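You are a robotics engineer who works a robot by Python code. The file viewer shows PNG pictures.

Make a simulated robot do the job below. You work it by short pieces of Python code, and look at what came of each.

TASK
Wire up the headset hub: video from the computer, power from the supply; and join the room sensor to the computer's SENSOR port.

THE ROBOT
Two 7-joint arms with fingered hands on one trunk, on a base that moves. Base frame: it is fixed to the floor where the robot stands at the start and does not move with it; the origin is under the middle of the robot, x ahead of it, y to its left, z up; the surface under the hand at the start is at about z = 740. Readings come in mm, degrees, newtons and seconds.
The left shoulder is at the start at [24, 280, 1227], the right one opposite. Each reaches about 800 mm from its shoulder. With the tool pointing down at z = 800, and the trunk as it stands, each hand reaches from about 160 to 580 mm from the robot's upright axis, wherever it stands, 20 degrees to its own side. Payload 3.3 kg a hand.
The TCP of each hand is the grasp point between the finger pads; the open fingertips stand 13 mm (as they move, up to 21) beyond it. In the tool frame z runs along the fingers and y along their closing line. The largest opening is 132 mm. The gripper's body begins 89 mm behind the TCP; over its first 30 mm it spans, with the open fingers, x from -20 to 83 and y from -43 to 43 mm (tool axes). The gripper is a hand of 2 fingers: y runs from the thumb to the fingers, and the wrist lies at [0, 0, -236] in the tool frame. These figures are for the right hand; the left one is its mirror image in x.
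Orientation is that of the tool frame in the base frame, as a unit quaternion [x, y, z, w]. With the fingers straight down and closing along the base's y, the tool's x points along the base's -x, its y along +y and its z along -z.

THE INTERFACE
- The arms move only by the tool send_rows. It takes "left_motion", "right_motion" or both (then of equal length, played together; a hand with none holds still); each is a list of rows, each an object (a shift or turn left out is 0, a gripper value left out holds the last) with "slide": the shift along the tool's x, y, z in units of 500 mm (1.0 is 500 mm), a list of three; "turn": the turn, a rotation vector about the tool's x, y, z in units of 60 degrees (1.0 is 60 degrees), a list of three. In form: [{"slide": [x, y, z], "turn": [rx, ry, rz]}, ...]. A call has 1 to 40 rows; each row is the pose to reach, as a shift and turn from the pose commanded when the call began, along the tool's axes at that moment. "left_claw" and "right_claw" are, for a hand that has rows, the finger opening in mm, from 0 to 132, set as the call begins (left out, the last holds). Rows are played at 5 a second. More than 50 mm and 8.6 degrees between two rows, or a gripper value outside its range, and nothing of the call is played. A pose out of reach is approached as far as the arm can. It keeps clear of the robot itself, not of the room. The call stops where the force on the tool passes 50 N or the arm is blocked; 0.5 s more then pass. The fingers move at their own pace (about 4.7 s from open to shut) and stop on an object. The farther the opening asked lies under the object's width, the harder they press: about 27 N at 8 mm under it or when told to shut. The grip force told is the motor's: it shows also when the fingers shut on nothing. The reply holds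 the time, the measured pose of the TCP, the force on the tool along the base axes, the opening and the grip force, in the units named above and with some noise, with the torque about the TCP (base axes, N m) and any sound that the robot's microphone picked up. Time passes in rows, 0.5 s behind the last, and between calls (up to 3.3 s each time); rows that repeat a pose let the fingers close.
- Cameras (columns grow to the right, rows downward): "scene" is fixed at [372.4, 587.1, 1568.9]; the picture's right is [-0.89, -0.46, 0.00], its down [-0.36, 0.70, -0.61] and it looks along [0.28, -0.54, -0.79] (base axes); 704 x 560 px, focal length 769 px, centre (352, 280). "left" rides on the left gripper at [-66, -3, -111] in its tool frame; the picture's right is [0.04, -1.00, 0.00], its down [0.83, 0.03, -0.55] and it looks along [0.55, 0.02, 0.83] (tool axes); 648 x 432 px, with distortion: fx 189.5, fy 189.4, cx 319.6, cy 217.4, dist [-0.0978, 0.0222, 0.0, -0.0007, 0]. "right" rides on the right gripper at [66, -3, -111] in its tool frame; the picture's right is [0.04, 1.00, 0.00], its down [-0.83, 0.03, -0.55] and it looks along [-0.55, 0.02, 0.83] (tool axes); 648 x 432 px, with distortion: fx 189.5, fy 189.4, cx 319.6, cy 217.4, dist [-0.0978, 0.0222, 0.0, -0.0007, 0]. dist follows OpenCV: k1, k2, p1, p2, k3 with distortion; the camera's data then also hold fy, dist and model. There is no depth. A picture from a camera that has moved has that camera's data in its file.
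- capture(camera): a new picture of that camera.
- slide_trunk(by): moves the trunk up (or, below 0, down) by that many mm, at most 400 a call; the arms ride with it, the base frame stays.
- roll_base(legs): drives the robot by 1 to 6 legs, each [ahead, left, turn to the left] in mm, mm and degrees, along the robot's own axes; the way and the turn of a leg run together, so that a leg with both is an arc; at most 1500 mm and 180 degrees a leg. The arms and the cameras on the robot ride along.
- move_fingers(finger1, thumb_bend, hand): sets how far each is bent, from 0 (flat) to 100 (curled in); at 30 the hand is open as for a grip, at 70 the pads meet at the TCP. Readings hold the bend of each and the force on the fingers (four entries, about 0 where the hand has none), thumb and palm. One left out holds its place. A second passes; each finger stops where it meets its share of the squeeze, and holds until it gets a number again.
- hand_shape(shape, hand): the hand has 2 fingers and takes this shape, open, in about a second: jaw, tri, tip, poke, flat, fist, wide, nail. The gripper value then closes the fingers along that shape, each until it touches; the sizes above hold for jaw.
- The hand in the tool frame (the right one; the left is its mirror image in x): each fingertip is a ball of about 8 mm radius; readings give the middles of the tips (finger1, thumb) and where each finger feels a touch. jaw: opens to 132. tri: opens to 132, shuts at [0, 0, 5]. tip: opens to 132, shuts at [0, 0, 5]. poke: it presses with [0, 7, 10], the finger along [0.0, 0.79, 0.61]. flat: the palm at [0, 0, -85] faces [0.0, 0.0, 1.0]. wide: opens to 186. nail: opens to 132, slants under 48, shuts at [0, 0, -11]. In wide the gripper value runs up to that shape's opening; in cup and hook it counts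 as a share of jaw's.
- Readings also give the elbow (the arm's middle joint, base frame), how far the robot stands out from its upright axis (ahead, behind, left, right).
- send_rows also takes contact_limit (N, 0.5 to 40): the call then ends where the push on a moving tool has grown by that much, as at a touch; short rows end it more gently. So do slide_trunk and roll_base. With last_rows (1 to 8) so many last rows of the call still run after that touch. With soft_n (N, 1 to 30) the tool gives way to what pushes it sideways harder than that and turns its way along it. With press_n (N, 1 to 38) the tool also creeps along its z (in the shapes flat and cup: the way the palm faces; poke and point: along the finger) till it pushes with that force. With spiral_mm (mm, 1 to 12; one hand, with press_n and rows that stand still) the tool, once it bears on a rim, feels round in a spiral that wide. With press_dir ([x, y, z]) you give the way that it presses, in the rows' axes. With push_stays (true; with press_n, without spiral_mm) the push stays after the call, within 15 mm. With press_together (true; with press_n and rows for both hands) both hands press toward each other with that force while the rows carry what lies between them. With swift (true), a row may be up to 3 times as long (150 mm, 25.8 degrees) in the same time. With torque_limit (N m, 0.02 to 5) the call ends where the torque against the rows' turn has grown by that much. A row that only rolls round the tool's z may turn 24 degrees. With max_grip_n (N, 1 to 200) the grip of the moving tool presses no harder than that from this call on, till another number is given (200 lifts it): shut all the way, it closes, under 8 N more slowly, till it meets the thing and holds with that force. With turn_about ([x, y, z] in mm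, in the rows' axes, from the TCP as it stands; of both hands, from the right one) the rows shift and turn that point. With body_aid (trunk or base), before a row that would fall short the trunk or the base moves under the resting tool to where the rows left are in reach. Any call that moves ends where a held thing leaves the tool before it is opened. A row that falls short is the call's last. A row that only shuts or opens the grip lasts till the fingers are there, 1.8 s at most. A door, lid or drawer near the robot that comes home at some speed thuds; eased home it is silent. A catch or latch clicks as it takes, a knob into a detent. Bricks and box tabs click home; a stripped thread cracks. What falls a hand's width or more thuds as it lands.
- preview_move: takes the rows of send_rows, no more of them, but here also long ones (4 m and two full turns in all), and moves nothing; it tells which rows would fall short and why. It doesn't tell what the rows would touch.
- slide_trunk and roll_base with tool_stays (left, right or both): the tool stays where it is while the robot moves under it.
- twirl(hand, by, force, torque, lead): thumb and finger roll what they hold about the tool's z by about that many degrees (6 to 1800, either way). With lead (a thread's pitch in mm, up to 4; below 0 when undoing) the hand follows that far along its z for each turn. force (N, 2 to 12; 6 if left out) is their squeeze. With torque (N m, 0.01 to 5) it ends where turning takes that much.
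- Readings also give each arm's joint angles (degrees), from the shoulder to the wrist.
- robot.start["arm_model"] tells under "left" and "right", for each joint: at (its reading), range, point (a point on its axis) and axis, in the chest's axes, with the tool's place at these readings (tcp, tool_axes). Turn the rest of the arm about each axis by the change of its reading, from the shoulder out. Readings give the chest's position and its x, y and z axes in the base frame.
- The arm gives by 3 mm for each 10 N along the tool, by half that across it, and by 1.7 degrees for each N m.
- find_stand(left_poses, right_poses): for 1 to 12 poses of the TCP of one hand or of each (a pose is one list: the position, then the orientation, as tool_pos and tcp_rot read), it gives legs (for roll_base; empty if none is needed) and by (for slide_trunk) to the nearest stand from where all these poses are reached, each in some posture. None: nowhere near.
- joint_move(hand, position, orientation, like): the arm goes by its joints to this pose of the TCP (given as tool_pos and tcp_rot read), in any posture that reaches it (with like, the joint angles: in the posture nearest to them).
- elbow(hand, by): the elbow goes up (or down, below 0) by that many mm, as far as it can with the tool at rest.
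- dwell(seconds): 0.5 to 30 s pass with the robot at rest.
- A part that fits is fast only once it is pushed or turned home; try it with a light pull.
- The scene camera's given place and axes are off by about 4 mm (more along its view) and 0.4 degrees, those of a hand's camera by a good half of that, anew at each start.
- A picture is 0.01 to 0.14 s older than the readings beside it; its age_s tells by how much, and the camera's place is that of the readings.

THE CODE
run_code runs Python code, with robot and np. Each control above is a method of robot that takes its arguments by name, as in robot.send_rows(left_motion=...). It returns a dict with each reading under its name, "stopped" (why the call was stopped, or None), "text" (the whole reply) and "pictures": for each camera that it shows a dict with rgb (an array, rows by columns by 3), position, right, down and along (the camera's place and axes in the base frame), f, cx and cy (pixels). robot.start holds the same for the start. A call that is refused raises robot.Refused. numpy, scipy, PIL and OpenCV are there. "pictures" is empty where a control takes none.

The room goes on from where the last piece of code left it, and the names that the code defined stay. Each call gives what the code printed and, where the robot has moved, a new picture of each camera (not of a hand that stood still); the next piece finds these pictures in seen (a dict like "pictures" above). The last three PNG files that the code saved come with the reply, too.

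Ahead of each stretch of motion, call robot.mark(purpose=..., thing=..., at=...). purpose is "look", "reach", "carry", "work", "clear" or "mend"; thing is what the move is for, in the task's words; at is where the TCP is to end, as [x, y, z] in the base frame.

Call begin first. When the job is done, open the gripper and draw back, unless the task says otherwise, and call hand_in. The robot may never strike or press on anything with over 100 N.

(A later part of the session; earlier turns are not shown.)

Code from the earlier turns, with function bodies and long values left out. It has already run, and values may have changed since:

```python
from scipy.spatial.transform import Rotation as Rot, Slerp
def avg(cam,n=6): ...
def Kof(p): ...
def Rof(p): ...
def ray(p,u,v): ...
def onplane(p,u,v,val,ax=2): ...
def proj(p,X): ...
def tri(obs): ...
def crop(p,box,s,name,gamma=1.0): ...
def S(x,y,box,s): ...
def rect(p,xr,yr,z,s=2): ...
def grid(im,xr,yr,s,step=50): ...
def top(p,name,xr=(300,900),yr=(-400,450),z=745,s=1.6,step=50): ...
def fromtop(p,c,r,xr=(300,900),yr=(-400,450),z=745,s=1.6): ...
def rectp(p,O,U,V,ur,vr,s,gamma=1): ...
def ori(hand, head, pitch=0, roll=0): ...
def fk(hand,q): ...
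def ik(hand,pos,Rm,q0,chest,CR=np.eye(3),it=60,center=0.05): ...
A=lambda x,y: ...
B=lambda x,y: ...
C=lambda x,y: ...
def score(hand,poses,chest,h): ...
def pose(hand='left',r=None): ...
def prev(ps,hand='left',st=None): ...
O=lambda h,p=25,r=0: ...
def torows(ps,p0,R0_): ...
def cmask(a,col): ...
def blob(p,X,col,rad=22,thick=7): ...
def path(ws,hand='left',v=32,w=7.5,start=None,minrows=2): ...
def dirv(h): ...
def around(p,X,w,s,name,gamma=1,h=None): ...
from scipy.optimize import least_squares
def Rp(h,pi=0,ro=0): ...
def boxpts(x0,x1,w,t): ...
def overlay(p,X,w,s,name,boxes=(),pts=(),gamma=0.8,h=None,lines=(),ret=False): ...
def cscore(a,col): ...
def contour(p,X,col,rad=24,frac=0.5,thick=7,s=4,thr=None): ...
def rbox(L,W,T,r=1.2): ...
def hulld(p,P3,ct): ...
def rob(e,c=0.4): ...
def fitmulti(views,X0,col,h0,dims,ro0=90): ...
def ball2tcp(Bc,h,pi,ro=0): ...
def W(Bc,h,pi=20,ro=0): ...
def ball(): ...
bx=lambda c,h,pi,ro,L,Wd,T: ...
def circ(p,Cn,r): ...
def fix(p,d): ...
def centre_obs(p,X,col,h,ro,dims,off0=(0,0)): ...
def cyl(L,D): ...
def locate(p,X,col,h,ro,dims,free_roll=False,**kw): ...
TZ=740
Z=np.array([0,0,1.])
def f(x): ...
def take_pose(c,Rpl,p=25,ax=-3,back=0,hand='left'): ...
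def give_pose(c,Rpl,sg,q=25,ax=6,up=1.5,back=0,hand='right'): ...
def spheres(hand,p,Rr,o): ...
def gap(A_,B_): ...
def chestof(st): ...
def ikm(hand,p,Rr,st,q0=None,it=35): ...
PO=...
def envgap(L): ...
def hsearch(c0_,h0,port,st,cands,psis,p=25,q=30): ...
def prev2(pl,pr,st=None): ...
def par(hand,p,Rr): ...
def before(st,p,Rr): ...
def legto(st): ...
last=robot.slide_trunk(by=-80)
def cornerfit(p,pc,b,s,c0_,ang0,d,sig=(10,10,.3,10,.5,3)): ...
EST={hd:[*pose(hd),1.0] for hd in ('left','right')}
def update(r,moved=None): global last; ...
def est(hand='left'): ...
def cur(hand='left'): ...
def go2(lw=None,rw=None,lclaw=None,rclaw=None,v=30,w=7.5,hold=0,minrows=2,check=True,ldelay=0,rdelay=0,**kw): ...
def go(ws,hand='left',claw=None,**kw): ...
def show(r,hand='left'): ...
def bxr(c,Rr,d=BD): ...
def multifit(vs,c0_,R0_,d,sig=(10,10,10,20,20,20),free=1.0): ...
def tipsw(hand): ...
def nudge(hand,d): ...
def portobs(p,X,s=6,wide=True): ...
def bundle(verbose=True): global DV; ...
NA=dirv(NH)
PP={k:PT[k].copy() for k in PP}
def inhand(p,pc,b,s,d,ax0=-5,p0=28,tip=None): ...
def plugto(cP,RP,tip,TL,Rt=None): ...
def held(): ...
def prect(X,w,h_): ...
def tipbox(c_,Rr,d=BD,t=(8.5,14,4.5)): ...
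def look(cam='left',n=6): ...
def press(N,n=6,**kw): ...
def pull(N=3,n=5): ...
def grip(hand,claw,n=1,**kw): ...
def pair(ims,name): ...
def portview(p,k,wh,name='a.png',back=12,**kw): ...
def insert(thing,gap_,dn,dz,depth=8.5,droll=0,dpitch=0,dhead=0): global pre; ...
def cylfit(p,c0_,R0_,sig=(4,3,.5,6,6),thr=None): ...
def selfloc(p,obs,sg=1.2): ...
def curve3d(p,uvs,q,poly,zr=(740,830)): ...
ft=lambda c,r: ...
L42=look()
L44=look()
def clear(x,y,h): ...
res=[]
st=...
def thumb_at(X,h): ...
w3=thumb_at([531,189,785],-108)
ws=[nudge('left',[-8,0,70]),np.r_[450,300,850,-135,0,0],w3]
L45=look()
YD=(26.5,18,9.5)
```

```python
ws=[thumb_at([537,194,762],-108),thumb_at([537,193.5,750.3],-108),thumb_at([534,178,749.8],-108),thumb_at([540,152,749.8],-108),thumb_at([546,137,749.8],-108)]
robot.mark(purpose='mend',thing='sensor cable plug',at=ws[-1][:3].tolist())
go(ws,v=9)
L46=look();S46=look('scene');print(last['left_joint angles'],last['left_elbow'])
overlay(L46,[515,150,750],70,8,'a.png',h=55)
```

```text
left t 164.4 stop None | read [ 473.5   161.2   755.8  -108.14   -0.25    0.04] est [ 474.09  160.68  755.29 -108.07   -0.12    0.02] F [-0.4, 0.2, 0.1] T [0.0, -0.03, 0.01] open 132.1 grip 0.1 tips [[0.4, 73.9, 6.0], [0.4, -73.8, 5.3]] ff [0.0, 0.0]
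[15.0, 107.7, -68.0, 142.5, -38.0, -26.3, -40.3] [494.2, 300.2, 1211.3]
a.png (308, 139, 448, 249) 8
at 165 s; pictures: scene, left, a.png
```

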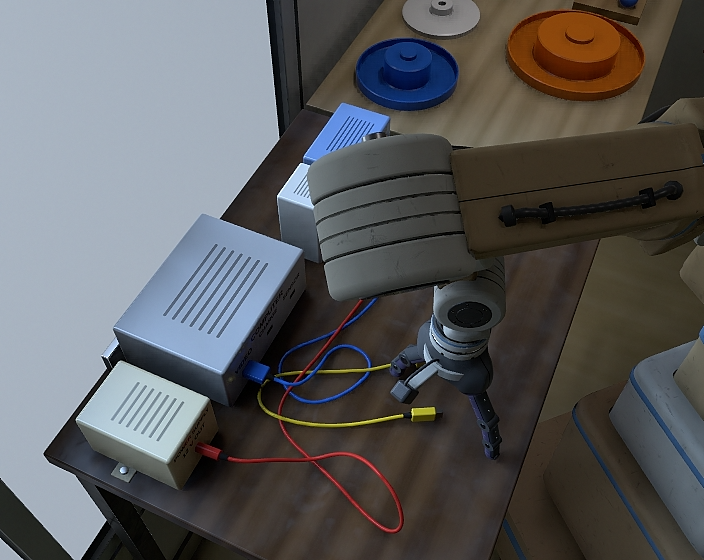

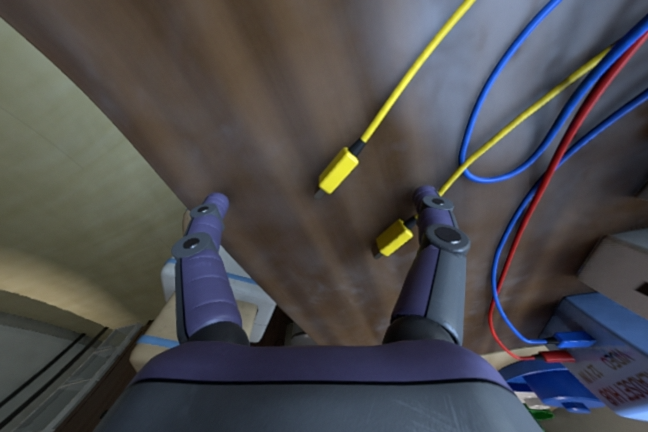

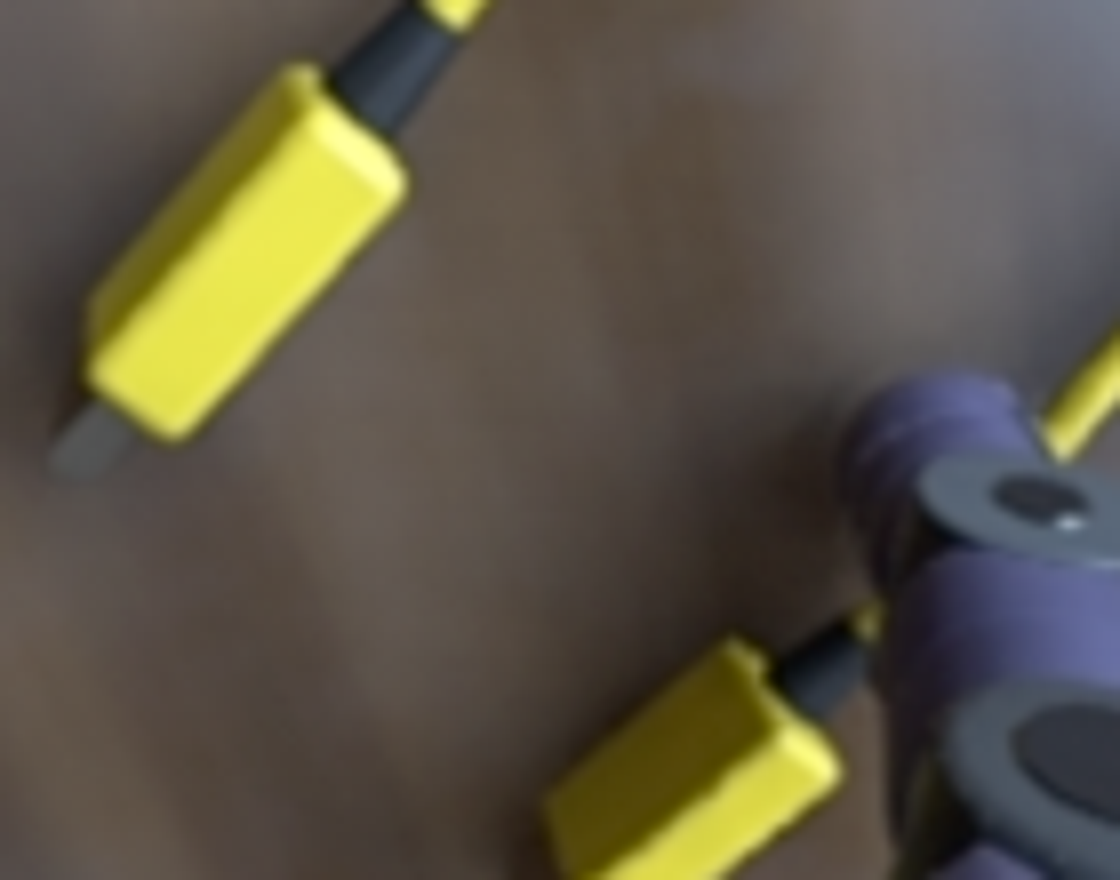

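```python
b=(308,139)
# roll +90: y up, +z to the plug's right (picture left)
pc={(-1,1,1):(322,112),(-1,1,-1):(416,184),(1,1,1):(83,380),(1,1,-1):(174,448),(-1,-1,1):(298,58),(1,-1,1):(86,308)}
def f(x):
    d=x[3:6];return np.concatenate([proj(L46,Rp(x[2],0,90).apply(np.array(k)*d/2)+[x[0],x[1],TZ+d[1]/2])[0]-S(*v,b,8) for k,v in pc.items()]+[proj(L42,Rp(x[2],0,90).apply(np.array(k)*d/2)+[x[0]+x[6],x[1]+x[7],TZ+d[1]/2])[0]-S(*v,(480,130),7) for k,v in {(-1,1,1):(405,484),(-1,1,-1):(520,442),(1,1,1):(376,682),(1,1,-1):(476,642),(-1,-1,1):(272,405),(1,-1,1):(252,600)}.items()]+[x[6:]/3])
r=least_squares(f,[494,177,-147,26,18,9.5,0,0]);print(r.x,r.fun.round(1))
YD=tuple(r.x[3:6].round(1));cY2=np.r_[r.x[:2],TZ+YD[1]/2];hY2=r.x[2]
print('tip',Rp(hY2).inv().apply(onplane(L46,*S(64,478,b,8),cY2[2]+5.5)-cY2))
cY1,hY1=locate(L46,[525,118,cY2[2]],'y',-150,90,YD,frac=0.35)
stY=[163,62,-11,-80];print(clear(*stY[:3]))
hsearch(cY2,hY2,PO['pcs'],stY,[[520,150,815],[545,140,820],[560,120,820]],(-125,-110,-95,-80,-65),p=28,q=38)
```

```text
[ 493.41  175.42 -148.18   27.25   15.66    9.33   -0.47    0.73] [-0.3 -0.6 -0.3  0.3  0.3  0.3  0.4  0.  -0.3 -0.1  0.1  0.1  0.8 -0.6
  0.2 -0.4 -0.2 -0.4 -0.5  0.6 -0.3  0.8  0.   0.  -0.2  0.2]
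tip [22.4  -0.17  5.5 ]
located [542.26  57.3  -58.36   3.37  89.99] cost 31.0
29
[ 41.66 -12.93 -83.31  86.07 -37.46 -71.45  -2.24] [  90.12    6.21 -115.05   78.83  -63.9   -24.14   87.44]
(153, [560.0, 120.0, 820.0], -65, -1, 40, 35, 39, 54, [76.0, 12.0, -110.0, 90.0, -7.0, -4.0, -78.0], [86.0, 42.0, -108.0, 89.0, -39.0, 35.0, 12.0])
(156, [545.0, 140.0, 820.0], -65, -1, 40, 33, 39, 54, [75.0, 10.0, -110.0, 92.0, -7.0, -9.0, -77.0], [86.0, 47.0, -108.0, 94.0, -40.0, 34.0, 11.0])
(157, [520.0, 150.0, 815.0], -65, -1, 40, 32, 40, 49, [73.0, 9.0, -111.0, 96.0, -6.0, -14.0, -78.0], [84.0, 51.0, -107.0, 101.0, -40.0, 30.0, 11.0])
(158, [545.0, 140.0, 820.0], -80, -1, 40, 32, 32, 54, [72.0, 9.0, -111.0, 101.0, -3.0, -32.0, -72.0], [90.0, 35.0, -115.0, 79.0, -47.0, 49.0, -4.0])
(160, [520.0, 150.0, 815.0], -80, -1, 40, 30, 34, 49, [69.0, 7.0, -112.0, 104.0, -0.0, -37.0, -75.0], [89.0, 40.0, -113.0, 88.0, -47.0, 44.0, -3.0])
(163, [560.0, 120.0, 820.0], -80, -1, 40, 34, 31, 54, [73.0, 11.0, -111.0, 100.0, -3.0, -28.0, -73.0], [90.0, 30.0, -116.0, 73.0, -46.0, 52.0, -4.0])
(179, [520.0, 150.0, 815.0], -65, -1, 65, 24, 34, 34, [75.0, 1.0, -93.0, 80.0, -43.0, 2.0, -61.0], [77.0, 42.0, -113.0, 75.0, -33.0, 64.0, 13.0])
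(183, [560.0, 120.0, 820.0], -65, -1, 15, 29, 32, 36, [63.0, 14.0, -118.0, 86.0, 24.0, -2.0, -106.0], [92.0, 44.0, -107.0, 112.0, -44.0, 2.0, 16.0])
(186, [520.0, 150.0, 815.0], -95, -1, 40, 23, 25, 49, [69.0, -0.0, -117.0, 106.0, 8.0, -59.0, -69.0], [93.0, 26.0, -122.0, 73.0, -53.0, 57.0, -20.0])
(186, [520.0, 150.0, 815.0], -80, -1, 65, 26, 18, 34, [70.0, 3.0, -90.0, 92.0, -43.0, -19.0, -48.0], [83.0, 24.0, -129.0, 56.0, -35.0, 83.0, 2.0])
(189, [545.0, 140.0, 820.0], -65, -1, 65, 23, 32, 39, [77.0, -0.0, -93.0, 74.0, -43.0, 7.0, -63.0], [78.0, 37.0, -115.0, 67.0, -32.0, 69.0, 14.0])
(190, [545.0, 140.0, 820.0], -65, -1, 15, 29, 27, 36, [62.0, 12.0, -118.0, 88.0, 24.0, -5.0, -107.0], [92.0, 49.0, -107.0, 117.0, -44.0, 0.0, 15.0])
(192, [560.0, 120.0, 820.0], -65, -1, 65, 24, 31, 39, [78.0, 1.0, -93.0, 71.0, -44.0, 10.0, -66.0], [78.0, 32.0, -115.0, 61.0, -30.0, 71.0, 17.0])
(195, [545.0, 140.0, 820.0], -95, -1, 40, 25, 20, 54, [70.0, 2.0, -114.0, 104.0, 3.0, -55.0, -66.0], [93.0, 19.0, -127.0, 63.0, -53.0, 65.0, -22.0])
at 165 s; pictures: none, as the robot has not moved
```

```python
YD=(27.2,15.9,9.3);cY2[2]=748
cY1=cornerfit(L46,{(-1,1,1):(782,738),(-1,1,-1):(848,772),(-1,-1,1):(735,636),(1,-1,1):(541,804)},b,8,[525,118,748],[-150,0,90],YD);hY1=cY1[3];cY1=cY1[:3]
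Hc=np.array([530,150,818.]);HR=Rp(-85,0,-40)
wp=take_pose(Hc,HR,28,back=60,ax=-20)
st0=np.array(last['robot x, y, heading']);leg=legto(stY);print(leg)
lpre=before(stY,*wp);print(par('left',*lpre))
def ride(st,p,Rr):
    T=Rot.from_euler('z',st[2]-st0[2],degrees=True);return T.apply(p-[st0[0],st0[1],0])+[st[0],st[1],0],T*Rr
for t in np.linspace(0,1,9):
    m=st0[2]+leg[0][2]*t/2;s_=np.r_[st0[:2]+t*(leg[0][0]*dirv(m)+leg[0][1]*dirv(m+90))[:2],st0[2]+leg[0][2]*t]
    print(s_,clear(*s_),round(envgap(spheres('left',*ride(s_,*lpre),32))),round(envgap(spheres('right',*ride(s_,*est('right')),25))))
print(gap(spheres('left',*lpre,32),spheres('right',*est('right'),25)))
for c_,hh,k in ((cY2,hY2,'pc_sensor'),(cY1,hY1,'se_data')):
    g0=give_pose(c_,Rp(hh,0,-90),-1,38,ax=7,up=3);g1=give_pose(Hc,HR,-1,38,ax=7,up=3);g2=(g1[0]+[0,-230,40],g1[1])
    print(prev2([wp,wp,wp,take_pose(Hc,HR,28,-5),take_pose(Hc,HR,28,-5),(PP[k]-22*NA+4*Z,O(3,28))],[(g0[0]+[0,-30,40],g0[1]),g0,g1,g1,g2,(g2[0]+[-60,-60,0],g2[1])],stY).split('\n')[:-2])
print([round(gap(spheres('left',*take_pose(Hc,HR,28,back=b1,ax=ax),o1),spheres('right',*g1,6)),1) for b1,ax,o1 in ((25,-16,28),(12,-12,28),(0,-5,28),(0,-5,12))])
```

```text
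cornerfit [ 519.59  106.28  747.96 -145.37   -0.44   90.84] [ 1.1 -2.1  0.4  1.6 -1.6  0.1  0.   0.6 -0.5 -1.2 -0.1  0.5 -0.9  0.3]
[[-22.343033527480735, 178.5807348310278, 30.200000000000003]]
[ 520.84 -186.75  862.46 -115.2    28.    -40.  ]
[ 104.5 -108.2  -41.2] 33 82 48
[116.48 -89.16 -37.43] 41 83 38
[127.2  -69.35 -33.65] 46 78 38
[136.61 -48.84 -29.88] 39 65 38
[144.68 -27.68 -26.1 ] 33 59 38
[151.38  -5.95 -22.33] 29 62 38
[156.68  16.28 -18.55] 27 63 59
[160.56  38.96 -14.77] 27 66 93
[163.  62. -11.] 29 73 101
310.62532918834813
["right hand would fall short: row 1, 2, 3 (row 1: the arm would meet the robot's body; short by 11.0 mm and 1.0 degrees; another posture of the arm reaches the last pose; with body_aid the robot looks for a place from which the rows are in reach)"]
['every row is in reach']
[np.float64(23.1), np.float64(14.0), np.float64(8.2), np.float64(2.8)]
at 165 s; pictures: scene
```

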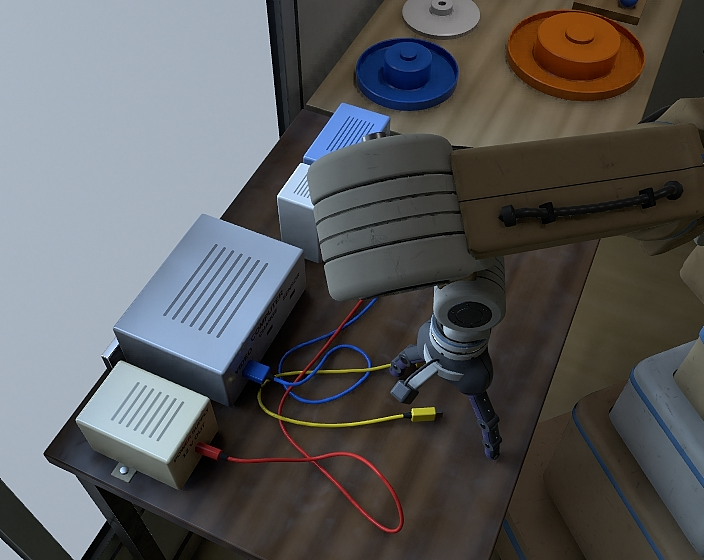

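```python
def trial(st,c_,hh,k,q,Hc=Hc,p=28):
    g0=give_pose(c_,Rp(hh,0,-90),-1,q,ax=7,up=3);g1=give_pose(Hc,HR,-1,q,ax=7,up=3);g2=(g1[0]+[0,-230,40],g1[1]);wp=take_pose(Hc,HR,p,back=60,ax=-20)
    return [s[:110] for s in prev2([wp,wp,wp,take_pose(Hc,HR,p,-5),take_pose(Hc,HR,p,-5),(PP[k]-22*NA+4*Z,O(3,p))],[(g0[0]+[0,0,25],g0[1]),g0,g1,g1,g2,(g2[0]+[-60,-60,0],g2[1])],st).split('\n')[:-2]]
for st in ([163,62,-11,-80],[140,62,-8,-80],[135,60,-5,-80],[125,80,-12,-80],[140,90,-18,-80],[150,45,-5,-80]):
    print(st,clear(*st[:3]),'Y1',trial(st,cY1,hY1,'se_data',35))
    for q in (32,38): print('    Y2',q,trial(st,cY2,hY2,'pc_sensor',q),'| swept',trial(st,np.array([507,152,748.]),-142,'pc_sensor',q))
```

```text
[163, 62, -11, -80] 29 Y1 ['every row is in reach']
    Y2 32 ["right hand would fall short: row 1, 2, 3 (row 1: the arm would meet the robot's body; short by 41.0 mm and 5.0"] | swept ["right hand would fall short: row 1 (row 1: the arm would meet the robot's body; short by 4.0 mm and 0.0 degree"]
    Y2 38 ["right hand would fall short: row 1, 2, 3 (row 1: the arm would meet the robot's body; short by 28.0 mm and 3.0"] | swept ['every row is in reach']
[140, 62, -8, -80] 31 Y1 ["left hand would fall short: row 6 (row 6: the arm would meet the robot's body; short by 10.0 mm and 4.0 degree"]
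    Y2 32 ["right hand would fall short: row 1, 2, 3 (row 1: the arm would meet the robot's body; short by 44.0 mm and 6.0"] | swept ['every row is in reach']
    Y2 38 ["right hand would fall short: row 1, 2 (row 1: the arm would meet the robot's body; short by 12.0 mm and 2.0 de"] | swept ['every row is in reach']
[135, 60, -5, -80] 29 Y1 ["left hand would fall short: row 6 (row 6: the arm would meet the robot's body; short by 20.0 mm and 8.0 degree"]
    Y2 32 ["right hand would fall short: row 1, 2, 3 (row 1: the arm would meet the robot's body; short by 19.0 mm and 3.0"] | swept ['every row is in reach']
    Y2 38 ["right hand would fall short: row 1 (row 1: the arm would meet the robot's body; short by 6.0 mm and 1.0 degree"] | swept ['every row is in reach']
[125, 80, -12, -80] 29 Y1 ["left hand would fall short: row 6 (row 6: the arm would meet the robot's body; short by 10.0 mm and 4.0 degree"]
    Y2 32 ["right hand would fall short: row 1, 2, 3 (row 1: the arm would meet the robot's body; short by 22.0 mm and 3.0"] | swept ['every row is in reach']
    Y2 38 ["right hand would fall short: row 1, 2 (row 1: the arm would meet the robot's body; short by 6.0 mm and 1.0 deg"] | swept ['every row is in reach']
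[140, 90, -18, -80] 30 Y1 ['every row is in reach']
    Y2 32 ["right hand would fall short: row 1, 2, 3 (row 1: the arm would meet the robot's body; short by 36.0 mm and 3.0"] | swept ["right hand would fall short: row 2 (row 2: the arm would meet the robot's body; short by 16.0 mm and 0.0 degre"]
    Y2 38 ["right hand would fall short: row 1, 2, 3 (row 1: the arm would meet the robot's body; short by 17.0 mm and 2.0"] | swept ['every row is in reach']
[150, 45, -5, -80] 34 Y1 ["left hand would fall short: row 6 (row 6: the arm would meet the robot's body; short by 10.0 mm and 4.0 degree"]
    Y2 32 ["right hand would fall short: row 1, 2, 3 (row 1: the arm would meet the robot's body; short by 35.0 mm and 5.0"] | swept ['every row is in reach']
    Y2 38 ["right hand would fall short: row 1, 2, 3 (row 1: the arm would meet the robot's body; short by 22.0 mm and 3.0"] | swept ['every row is in reach']
at 165 s; pictures: scene
```

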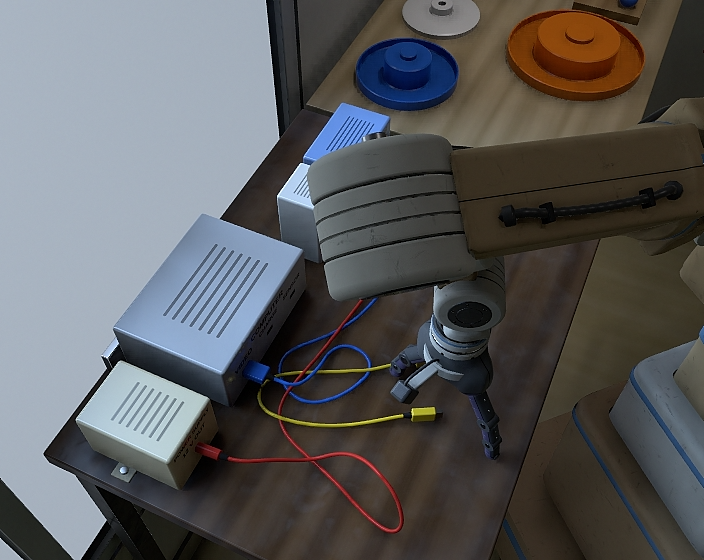

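```python
ws=[thumb_at([540,146,772],-108),thumb_at([512,203,773],-108),thumb_at([510.5,205.5,750.3],-108),thumb_at([518,193,749.8],-108),thumb_at([527.5,178.5,749.8],-108)]
robot.mark(purpose='mend',thing='sensor cable plug',at=ws[-1][:3].tolist())
go(ws,v=12)
L47=look();S47=look('scene')
b=overlay(L47,[515,130,750],60,9,'a.png',h=50)
```

```text
left hand would fall short: row 3, 4, 5 (row 3: joint 4 at its end (1 is at the shoulder); short by 12.0 mm and 0.0 degrees; another posture of the arm reaches the last pose; with body_aid the robot looks for a place from which the rows are in reach)
left fingertips at the last pose, as now bent (base frame): [[385.0, 225.0, 749.0], [526.0, 179.0, 750.0]]
Traceback (most recent call last):
  File "code83", line 4, in <module>
    go(ws,v=12)
    ~~^^^^^^^^^
  File "code31", line 30, in go
    def go(ws,hand='left',claw=None,**kw): return go2(**{hand[0]+'w':ws,hand[0]+'claw':claw},**kw)
                                                  ~~~^^^^^^^^^^^^^^^^^^^^^^^^^^^^^^^^^^^^^^^^^^^^^
  File "code31", line 23, in go2
    if not t.startswith('every row'): print(t);raise Exception('short')
                                               ^^^^^^^^^^^^^^^^^^^^^^^^
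Exception: short
at 165 s; pictures: scene
```

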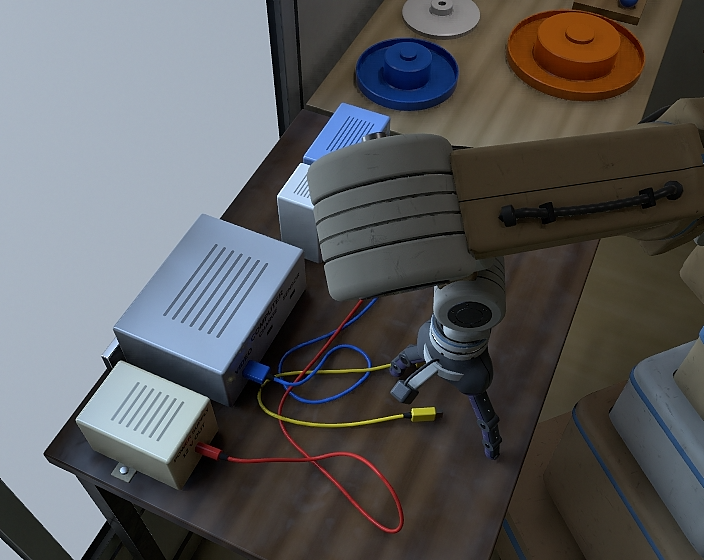

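```python
def thumb_at(X,h,p=0,r=0): return np.r_[np.array(X)-O(h,p,r).apply([0,-75,5]),h,p,r]
ws=[thumb_at([540,146,772],-108,4,-5),thumb_at([512,203,773],-108,8,-11),thumb_at([510.5,205.5,750.8],-108,8,-11),thumb_at([518,193,750.3],-108,8,-11),thumb_at([527.5,178.5,750.3],-108,8,-11)]
robot.mark(purpose='mend',thing='sensor cable plug',at=ws[-1][:3].tolist())
go(ws,v=12)
L47=look();S47=look('scene')
b=overlay(L47,[515,130,750],60,9,'a.png',h=50)
```

```text
left t 168.1 stop None | read [ 458.6   201.9   770.1  -107.89    8.08  -11.  ] est [ 458.6   201.73  769.72 -107.96    8.03  -11.  ] F [-1.1, 0.6, -0.1] T [0.02, 0.03, 0.0] open 132.1 grip 0.0 tips [[0.4, 73.9, 6.0], [0.4, -73.8, 5.3]] ff [0.1, 0.0]
a.png (349, 194, 469, 294) 9
at 168 s; pictures: scene, left, a.png
```

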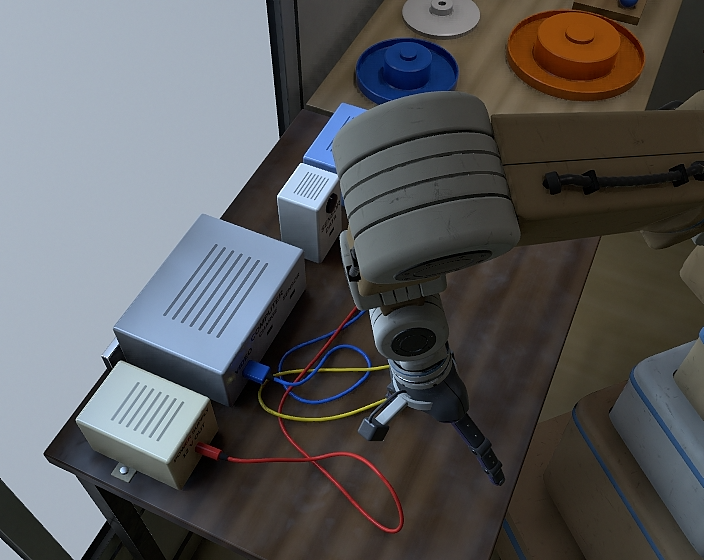

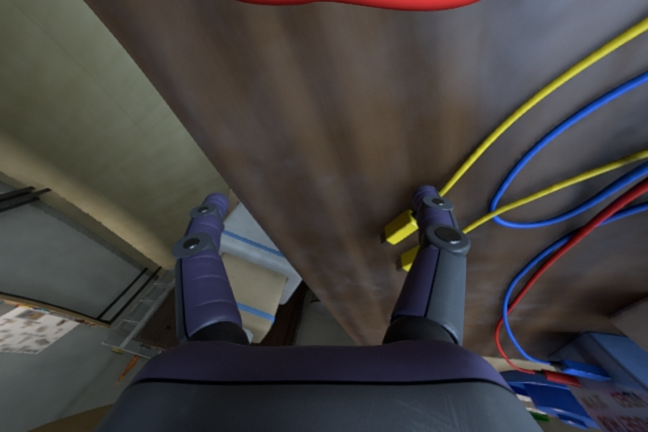

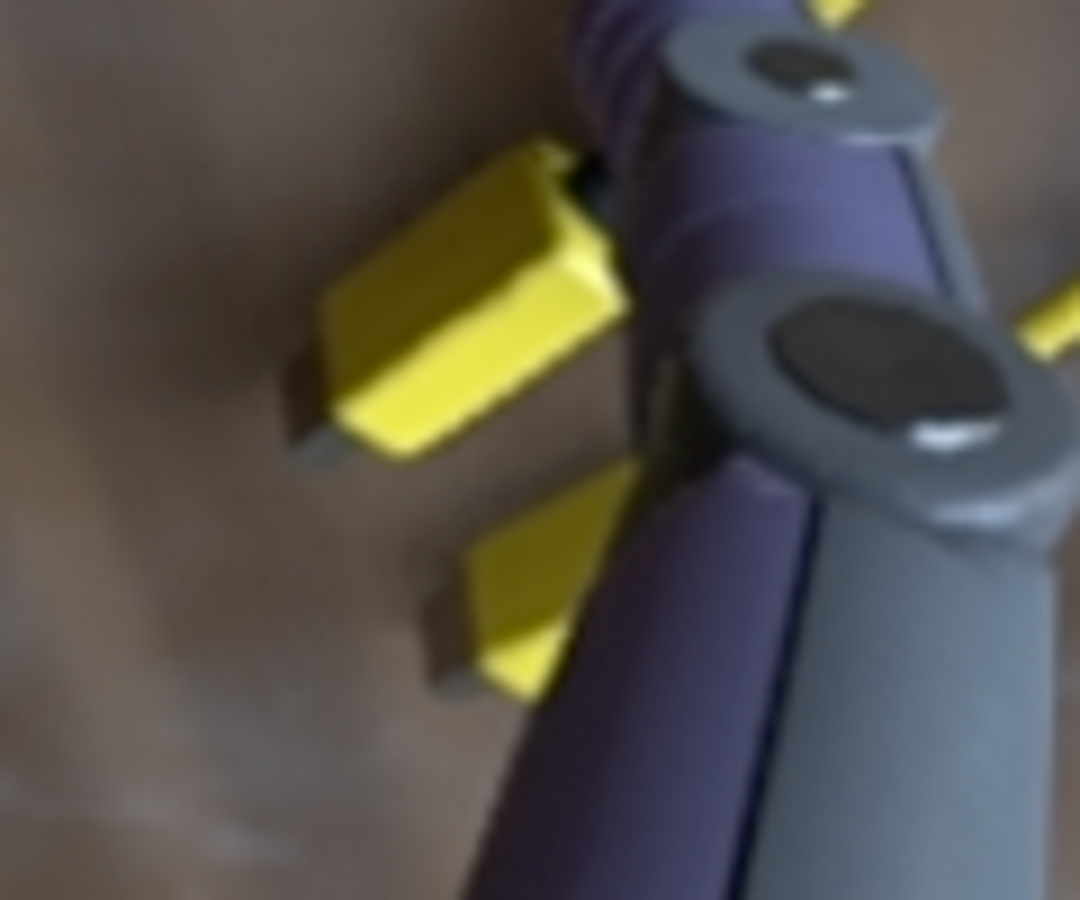

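```python
x=cornerfit(L47,{(-1,1,1):(562,245),(-1,1,-1):(634,304),(1,1,1):(328,410),(1,1,-1):(403,465),(-1,-1,1):(538,136),(1,-1,1):(318,298)},b,9,[510,148,748],[-140,0,90],YD);cY2,hY2=x[:3],x[3]
stY=[158,66,-12,-80];print(clear(*stY[:3]),trial(stY,cY2,hY2,'pc_sensor',37),trial(stY,cY1,hY1,'se_data',35))
wp=take_pose(Hc,HR,28,back=60,ax=-20)
robot.mark(purpose='reach',thing='sensor cable plug',at=wp[0].tolist())
r=robot.hand_shape(shape='jaw',hand='left');update(r)
go([nudge('left',[-2,4,30]),par('left',*wp)],claw=28,v=11,w=4)
S48=look('scene');print(last['left_joint angles'])
```

```text
cornerfit [ 509.43  149.98  747.94 -141.11    0.19   92.66] [-0.4  0.7  1.2  0.1 -0.6  0.9 -0.9 -0.8 -0.4 -0.9  1.   0.1 -0.1  0.2
 -0.2 -0.1  0.4  0.9]
32 ['every row is in reach'] ['every row is in reach']
left t 173.2 stop None | read [562.2  204.   861.3  -85.12  27.82 -39.99] est [562.25 203.84 861.54 -85.07  27.89 -39.99] F [-0.2, 0.6, 0.3] T [0.0, 0.02, -0.02] open 27.6 grip 0.0 tips [[0.5, 22.0, 4.7], [0.1, -22.1, 5.0]] ff [0.1, 0.1]
[-17.8, 109.4, -41.9, 75.4, -48.0, 77.7, -50.4]
at 173 s; pictures: scene, left
```

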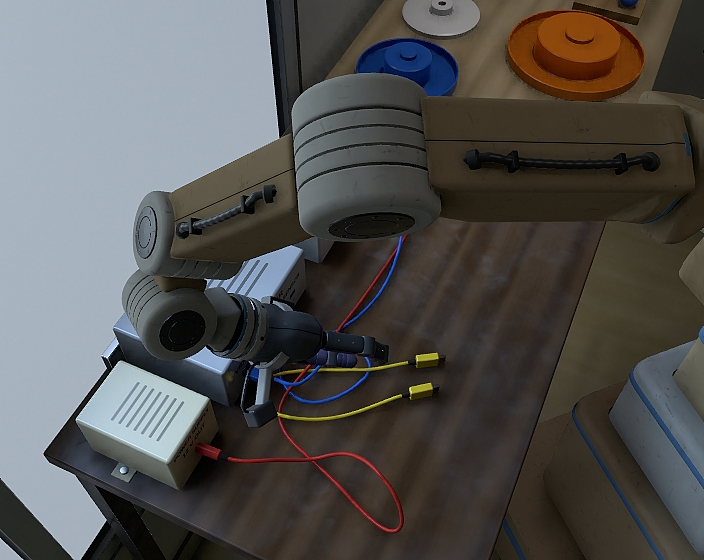

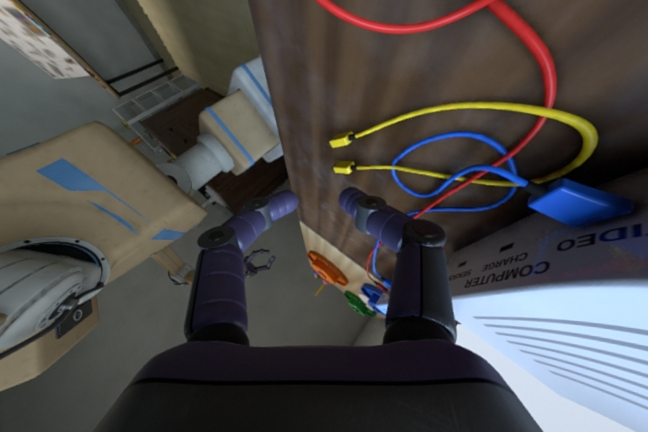

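```python
st0=np.array(last['robot x, y, heading']);leg=legto(stY);k=1/np.sinc(leg[0][2]/360);leg[0][0]*=k;leg[0][1]*=k
robot.mark(purpose='reach',thing='sensor cable plug',at=ride(stY,*est('right'))[0].tolist())
r=robot.roll_base(legs=leg,tool_stays='left');update(r,{'left':None,'right':None});show(r);show(r,'right');print(r['robot x, y, heading'],r['left_joint angles'])
S49=look('scene');L49=look();R49=look('right')
gp=give_pose(cY2,Rp(hY2,0,-90),-1,37,ax=7,up=3)
w2=par('right',*gp);w2[:3]+=26*Z+6*dirv(hY2)
w1=(cur('right')+w2)/2+[0,0,10,0,0,0]
ps=path([w1,w2],'right',24);print(prev(ps+[gp],'right'),min(gap(spheres('right',*q,24),spheres('left',*est(),28)) for q in ps))
```

```text
left t 177.7 stop None | read [564.8  202.2  860.8  -85.23  28.03 -40.13] est [564.77 202.22 860.81 -85.23  28.02 -40.13] F [0.9, 0.1, 0.0] T [-0.01, -0.02, 0.03] open 27.6 grip 0.1 tips [[0.5, 22.0, 4.7], [0.1, -22.1, 5.0]] ff [0.0, 0.1]
    cut short leg 1
right t 177.7 stop None | read [ 516.5  -194.5   881.2    64.91   29.78   -0.26] est [ 514.68 -197.25  881.2    64.66   29.78   -0.26] F [-0.8, -0.6, -0.4] T [0.02, -0.01, -0.02] open 25.4 grip 0.0 tips [[0.2, 19.9, 5.1], [-0.2, -21.0, 4.6]] ff [0.0, 0.0]
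    cut short leg 1
[158.5, 44.0, -16.2] [-65.9, 136.6, 31.4, 86.7, -26.9, 63.0, -2.3]
right hand would fall short: row 16, 17, 18 (row 16: the arm would meet the robot's body; short by 13.0 mm and 1.0 degrees; no clear posture reaches the last pose from here; it does with the base 71.0 mm ahead and 71.0 to the left; it does with the tool turned by [9.0, 7.0, 9.0] degrees about the base axes; with body_aid the robot looks for a place from which the rows are in reach)
right fingertips at the last pose, as now bent (base frame): [[492.0, 161.0, 751.0], [518.0, 129.0, 751.0]] 96.00448967326031
at 178 s; pictures: scene, right
```

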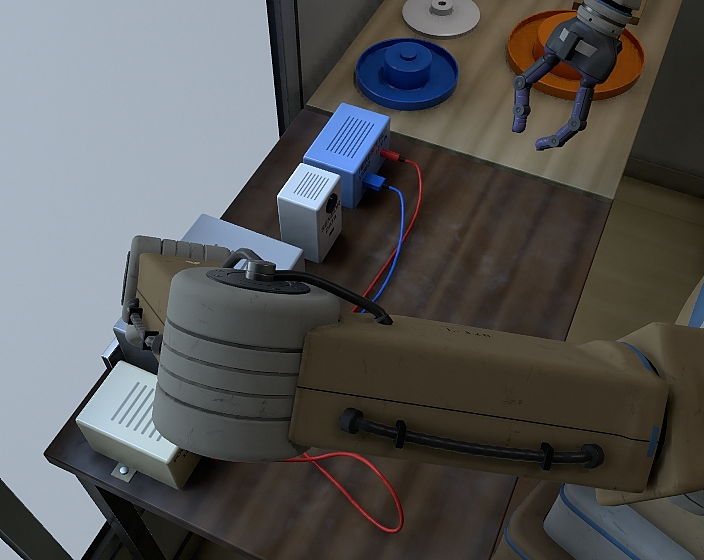

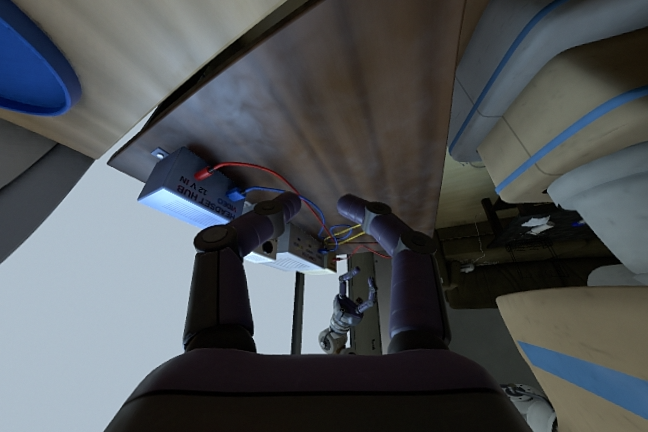

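```python
print(r['text'][:300])
EST['right']=[*pose('right'),1.]
ch=np.array(last['chest position']);CR=np.array(last['chest axes']).T;q0=np.array(last['left_joint angles'])
def fkw(q):
    p,Rm,pts,_=fk('left',q);return CR@p+ch,Rot.from_matrix(CR@Rm),pts@CR.T+ch
print(fkw(q0)[0],last['left_elbow'])
lpre=before(stY,*wp)
for dz in (0,60):
  for seed in ([85,50,-100,90,-45,40,10],[60,55,-70,90,-60,40,0]):
    q1,e,m,el=ik('left',lpre[0]+[0,0,dz],lpre[1].as_matrix(),seed,ch,CR);print(dz,q1,e)
    for t in np.linspace(0,1,9):
        p,Rr,pts=fkw(q0+(q1-q0)*t);print('   ',p.round(),round(envgap(spheres('left',p,Rr,28))),pts[3].round())
```

```text
t: 177.7
left_tool_pos: [564.8, 202.2, 860.8]
left_tcp_rot: [0.727, -0.556, -0.058, 0.399]
left_contact_force: [0.9, 0.1, 0.0]
left_torque: [-0.01, -0.02, 0.03]
left_opening: 27.6
left_grip_force: 0.1
left_shape: jaw
left_bend: [61.0, 62.0]
left_finger forces: [0.0, 0.1, 0.1, 0.1, 0.1, 0.1]
left_fin
[561.49 202.44 864.06] [521.0, 423.9, 1202.7]
0 [ 100.54   36.49 -123.44   73.67  -56.43   61.2   -19.09] 4.772509337814598e-13
    [561. 202. 864.] 76 [ 520.  422. 1206.]
    [609. 324. 898.] 82 [ 464.  489. 1240.]
    [603. 405. 902.] 104 [ 406.  542. 1227.]
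    [580. 418. 871.] 103 [ 369.  570. 1177.]
    [564. 367. 834.] 59 [ 369.  570. 1115.]
    [556. 279. 817.] 38 [ 405.  543. 1068.]
    [548. 196. 822.] 42 [ 461.  495. 1058.]
    [546. 149. 837.] 62 [ 515.  437. 1093.]
    [572. 152. 861.] 64 [ 542.  379. 1166.]
0 [ 100.54   36.49 -123.44   73.67  -56.43   61.2   -19.09] 4.2449379815640204e-13
    [561. 202. 864.] 76 [ 520.  422. 1206.]
    [609. 324. 898.] 82 [ 464.  489. 1240.]
    [603. 405. 902.] 104 [ 406.  542. 1227.]
    [580. 418. 871.] 103 [ 369.  570. 1177.]
    [564. 367. 834.] 59 [ 369.  570. 1115.]
    [556. 279. 817.] 38 [ 405.  543. 1068.]
    [548. 196. 822.] 42 [ 461.  495. 1058.]
    [546. 149. 837.] 62 [ 515.  437. 1093.]
    [572. 152. 861.] 64 [ 542.  379. 1166.]
60 [ 110.19   37.87 -125.29   78.46  -58.01   65.31  -15.02] 3.69800853711745e-13
    [561. 202. 864.] 76 [ 520.  422. 1206.]
    [608. 321. 904.] 88 [ 463.  489. 1243.]
    [602. 396. 914.] 110 [ 403.  542. 1231.]
    [582. 404. 891.] 113 [ 367.  571. 1181.]
    [570. 349. 864.] 88 [ 371.  570. 1120.]
    [564. 263. 858.] 76 [ 410.  543. 1079.]
    [554. 184. 873.] 87 [ 468.  496. 1078.]
    [550. 144. 893.] 96 [ 517.  441. 1124.]
    [572. 152. 921.] 108 [ 534.  388. 1206.]
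60 [ 110.19   37.87 -125.29   78.46  -58.01   65.31  -15.02] 1.4301991430393168e-13
    [561. 202. 864.] 76 [ 520.  422. 1206.]
    [608. 321. 904.] 88 [ 463.  489. 1243.]
    [602. 396. 914.] 110 [ 403.  542. 1231.]
    [582. 404. 891.] 113 [ 367.  571. 1181.]
    [570. 349. 864.] 88 [ 371.  570. 1120.]
    [564. 263. 858.] 76 [ 410.  543. 1079.]
    [554. 184. 873.] 87 [ 468.  496. 1078.]
    [550. 144. 893.] 96 [ 517.  441. 1124.]
    [572. 152. 921.] 108 [ 534.  388. 1206.]
at 178 s; pictures: none, as the robot has not moved
```

```python
tp=lpre[0]+[0,0,50]
robot.mark(purpose='mend',thing='sensor cable plug',at=tp.tolist())
try:
    r=robot.joint_move(hand='left',position=tp.tolist(),orientation=lpre[1].as_quat().tolist(),like=[88,42,-100,78,-70,55,-10]);EST['left'][2]=1e4;update(r);show(r);print(r['left_joint angles'])
    robot.mark(purpose='reach',thing='sensor cable plug',at=(wp[0]+[0,0,50]).tolist())
    r=robot.roll_base(legs=legto(stY));EST['left'][2]=EST['right'][2]=1e4;update(r);show(r);show(r,'right');print(r['robot x, y, heading'])
    w1=(cur('right')+w2)/2+[0,0,10,0,0,0]
    ps=path([w1,w2],'right',24);print(prev(ps+[gp],'right'),min(gap(spheres('right',*q,24),spheres('left',*wp,28)) for q in ps))
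except robot.Refused as e: print('refused',e)
```

```text
left t 183.2 stop None | read [570.7  151.7  911.5  -89.44  28.31 -40.15] est [570.7  151.71 911.49 -89.44  28.31 -40.15] F [0.4, 0.2, -0.6] T [0.04, 0.04, 0.0] open 27.6 grip 0.0 tips [[0.5, 22.0, 4.7], [0.1, -22.1, 5.0]] ff [0.1, 0.0]
[105.6, 39.0, -117.5, 77.2, -66.6, 61.4, -20.5]
left t 184.5 stop None | read [560.7  203.4  911.3  -85.29  28.4  -40.16] est [560.7  203.39 911.3  -85.29  28.4  -40.16] F [-0.8, 0.4, 0.7] T [-0.01, 0.01, 0.01] open 27.6 grip 0.2 tips [[0.5, 22.0, 4.7], [0.1, -22.1, 5.0]] ff [0.0, 0.0]
right t 184.5 stop None | read [ 533.3  -144.6   880.9    68.93   29.81   -0.22] est [ 533.3  -144.61  880.9    68.93   29.81   -0.22] F [0.3, -0.8, -0.1] T [-0.01, -0.01, -0.03] open 25.4 grip 0.1 tips [[0.2, 19.9, 5.1], [-0.2, -21.0, 4.6]] ff [0.0, 0.1]
[156.0, 61.2, -11.9]
every row is in reach
right fingertips at the last pose, as now bent (base frame): [[490.0, 160.0, 751.0], [516.0, 128.0, 751.0]] 95.25972469471782
at 184 s; pictures: scene, right, left
```

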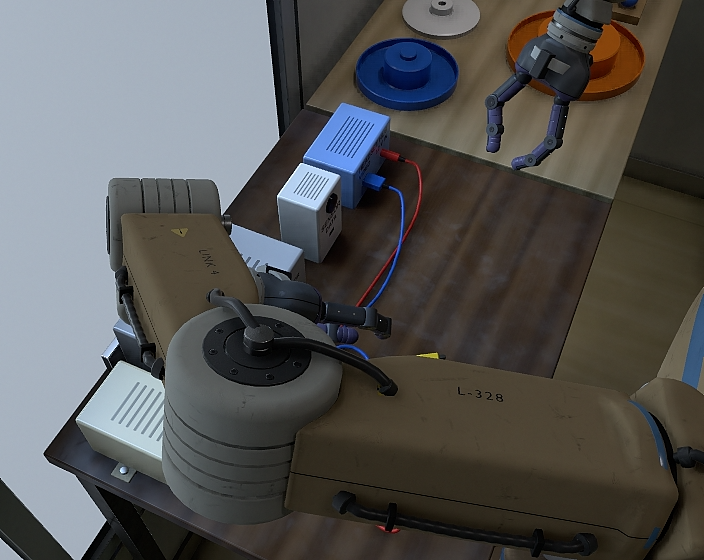

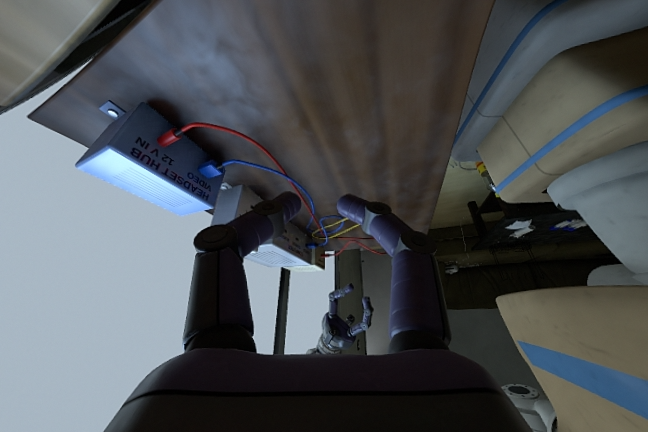

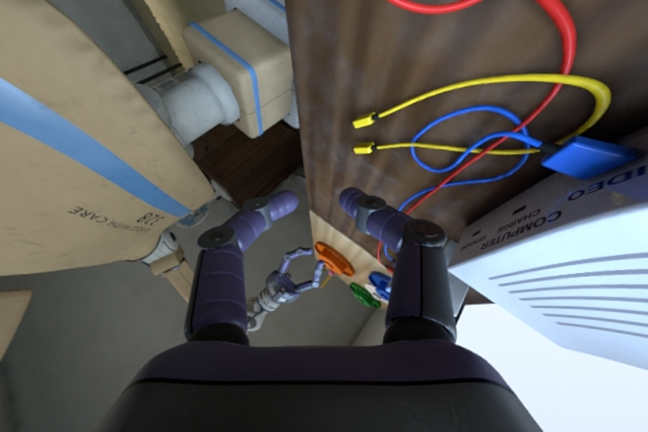

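```python
robot.mark(purpose='reach',thing='sensor cable plug',at=w2[:3].tolist())
go2([par('left',*wp)],[w1,w2],rclaw=21,v=24,ldelay=8)
R50=look('right');L50=look()
b=overlay(R50,cY2,50,10,'a.png',[bx(cY2,hY2,0,90,*YD),bx(cY1,hY1,0,90,*YD)],h=40,gamma=0.6)
overlay(L50,cY2,50,10,'b.png',[bx(cY2,hY2,0,90,*YD),bx(cY1,hY1,0,90,*YD)],h=40,lines=[circ(L50,t,8.3) for t in tipsw('right')])
```

```text
left t 188.8 stop None | read [562.6  203.2  861.2  -85.25  28.12 -40.05] est [562.48 203.36 861.56 -85.13  28.06 -40.03] F [-0.6, 0.5, 0.3] T [0.0, -0.01, 0.03] open 27.6 grip 0.0 tips [[0.5, 22.0, 4.7], [0.1, -22.1, 5.0]] ff [0.0, 0.0]
right t 188.8 stop None | read [497.3  138.6  779.8   38.88  36.92  -0.17] est [497.25 138.81 779.98  38.88  36.94  -0.15] F [0.2, 0.6, -0.2] T [-0.04, 0.03, -0.03] open 19.9 grip 0.1 tips [[-0.3, 18.0, 5.1], [-0.5, -19.2, 4.3]] ff [0.0, 0.0]
a.png (270, 138, 370, 218) 10
b.png (291, 98, 391, 178) 10
at 189 s; pictures: scene, right, left, a.png, b.png
```

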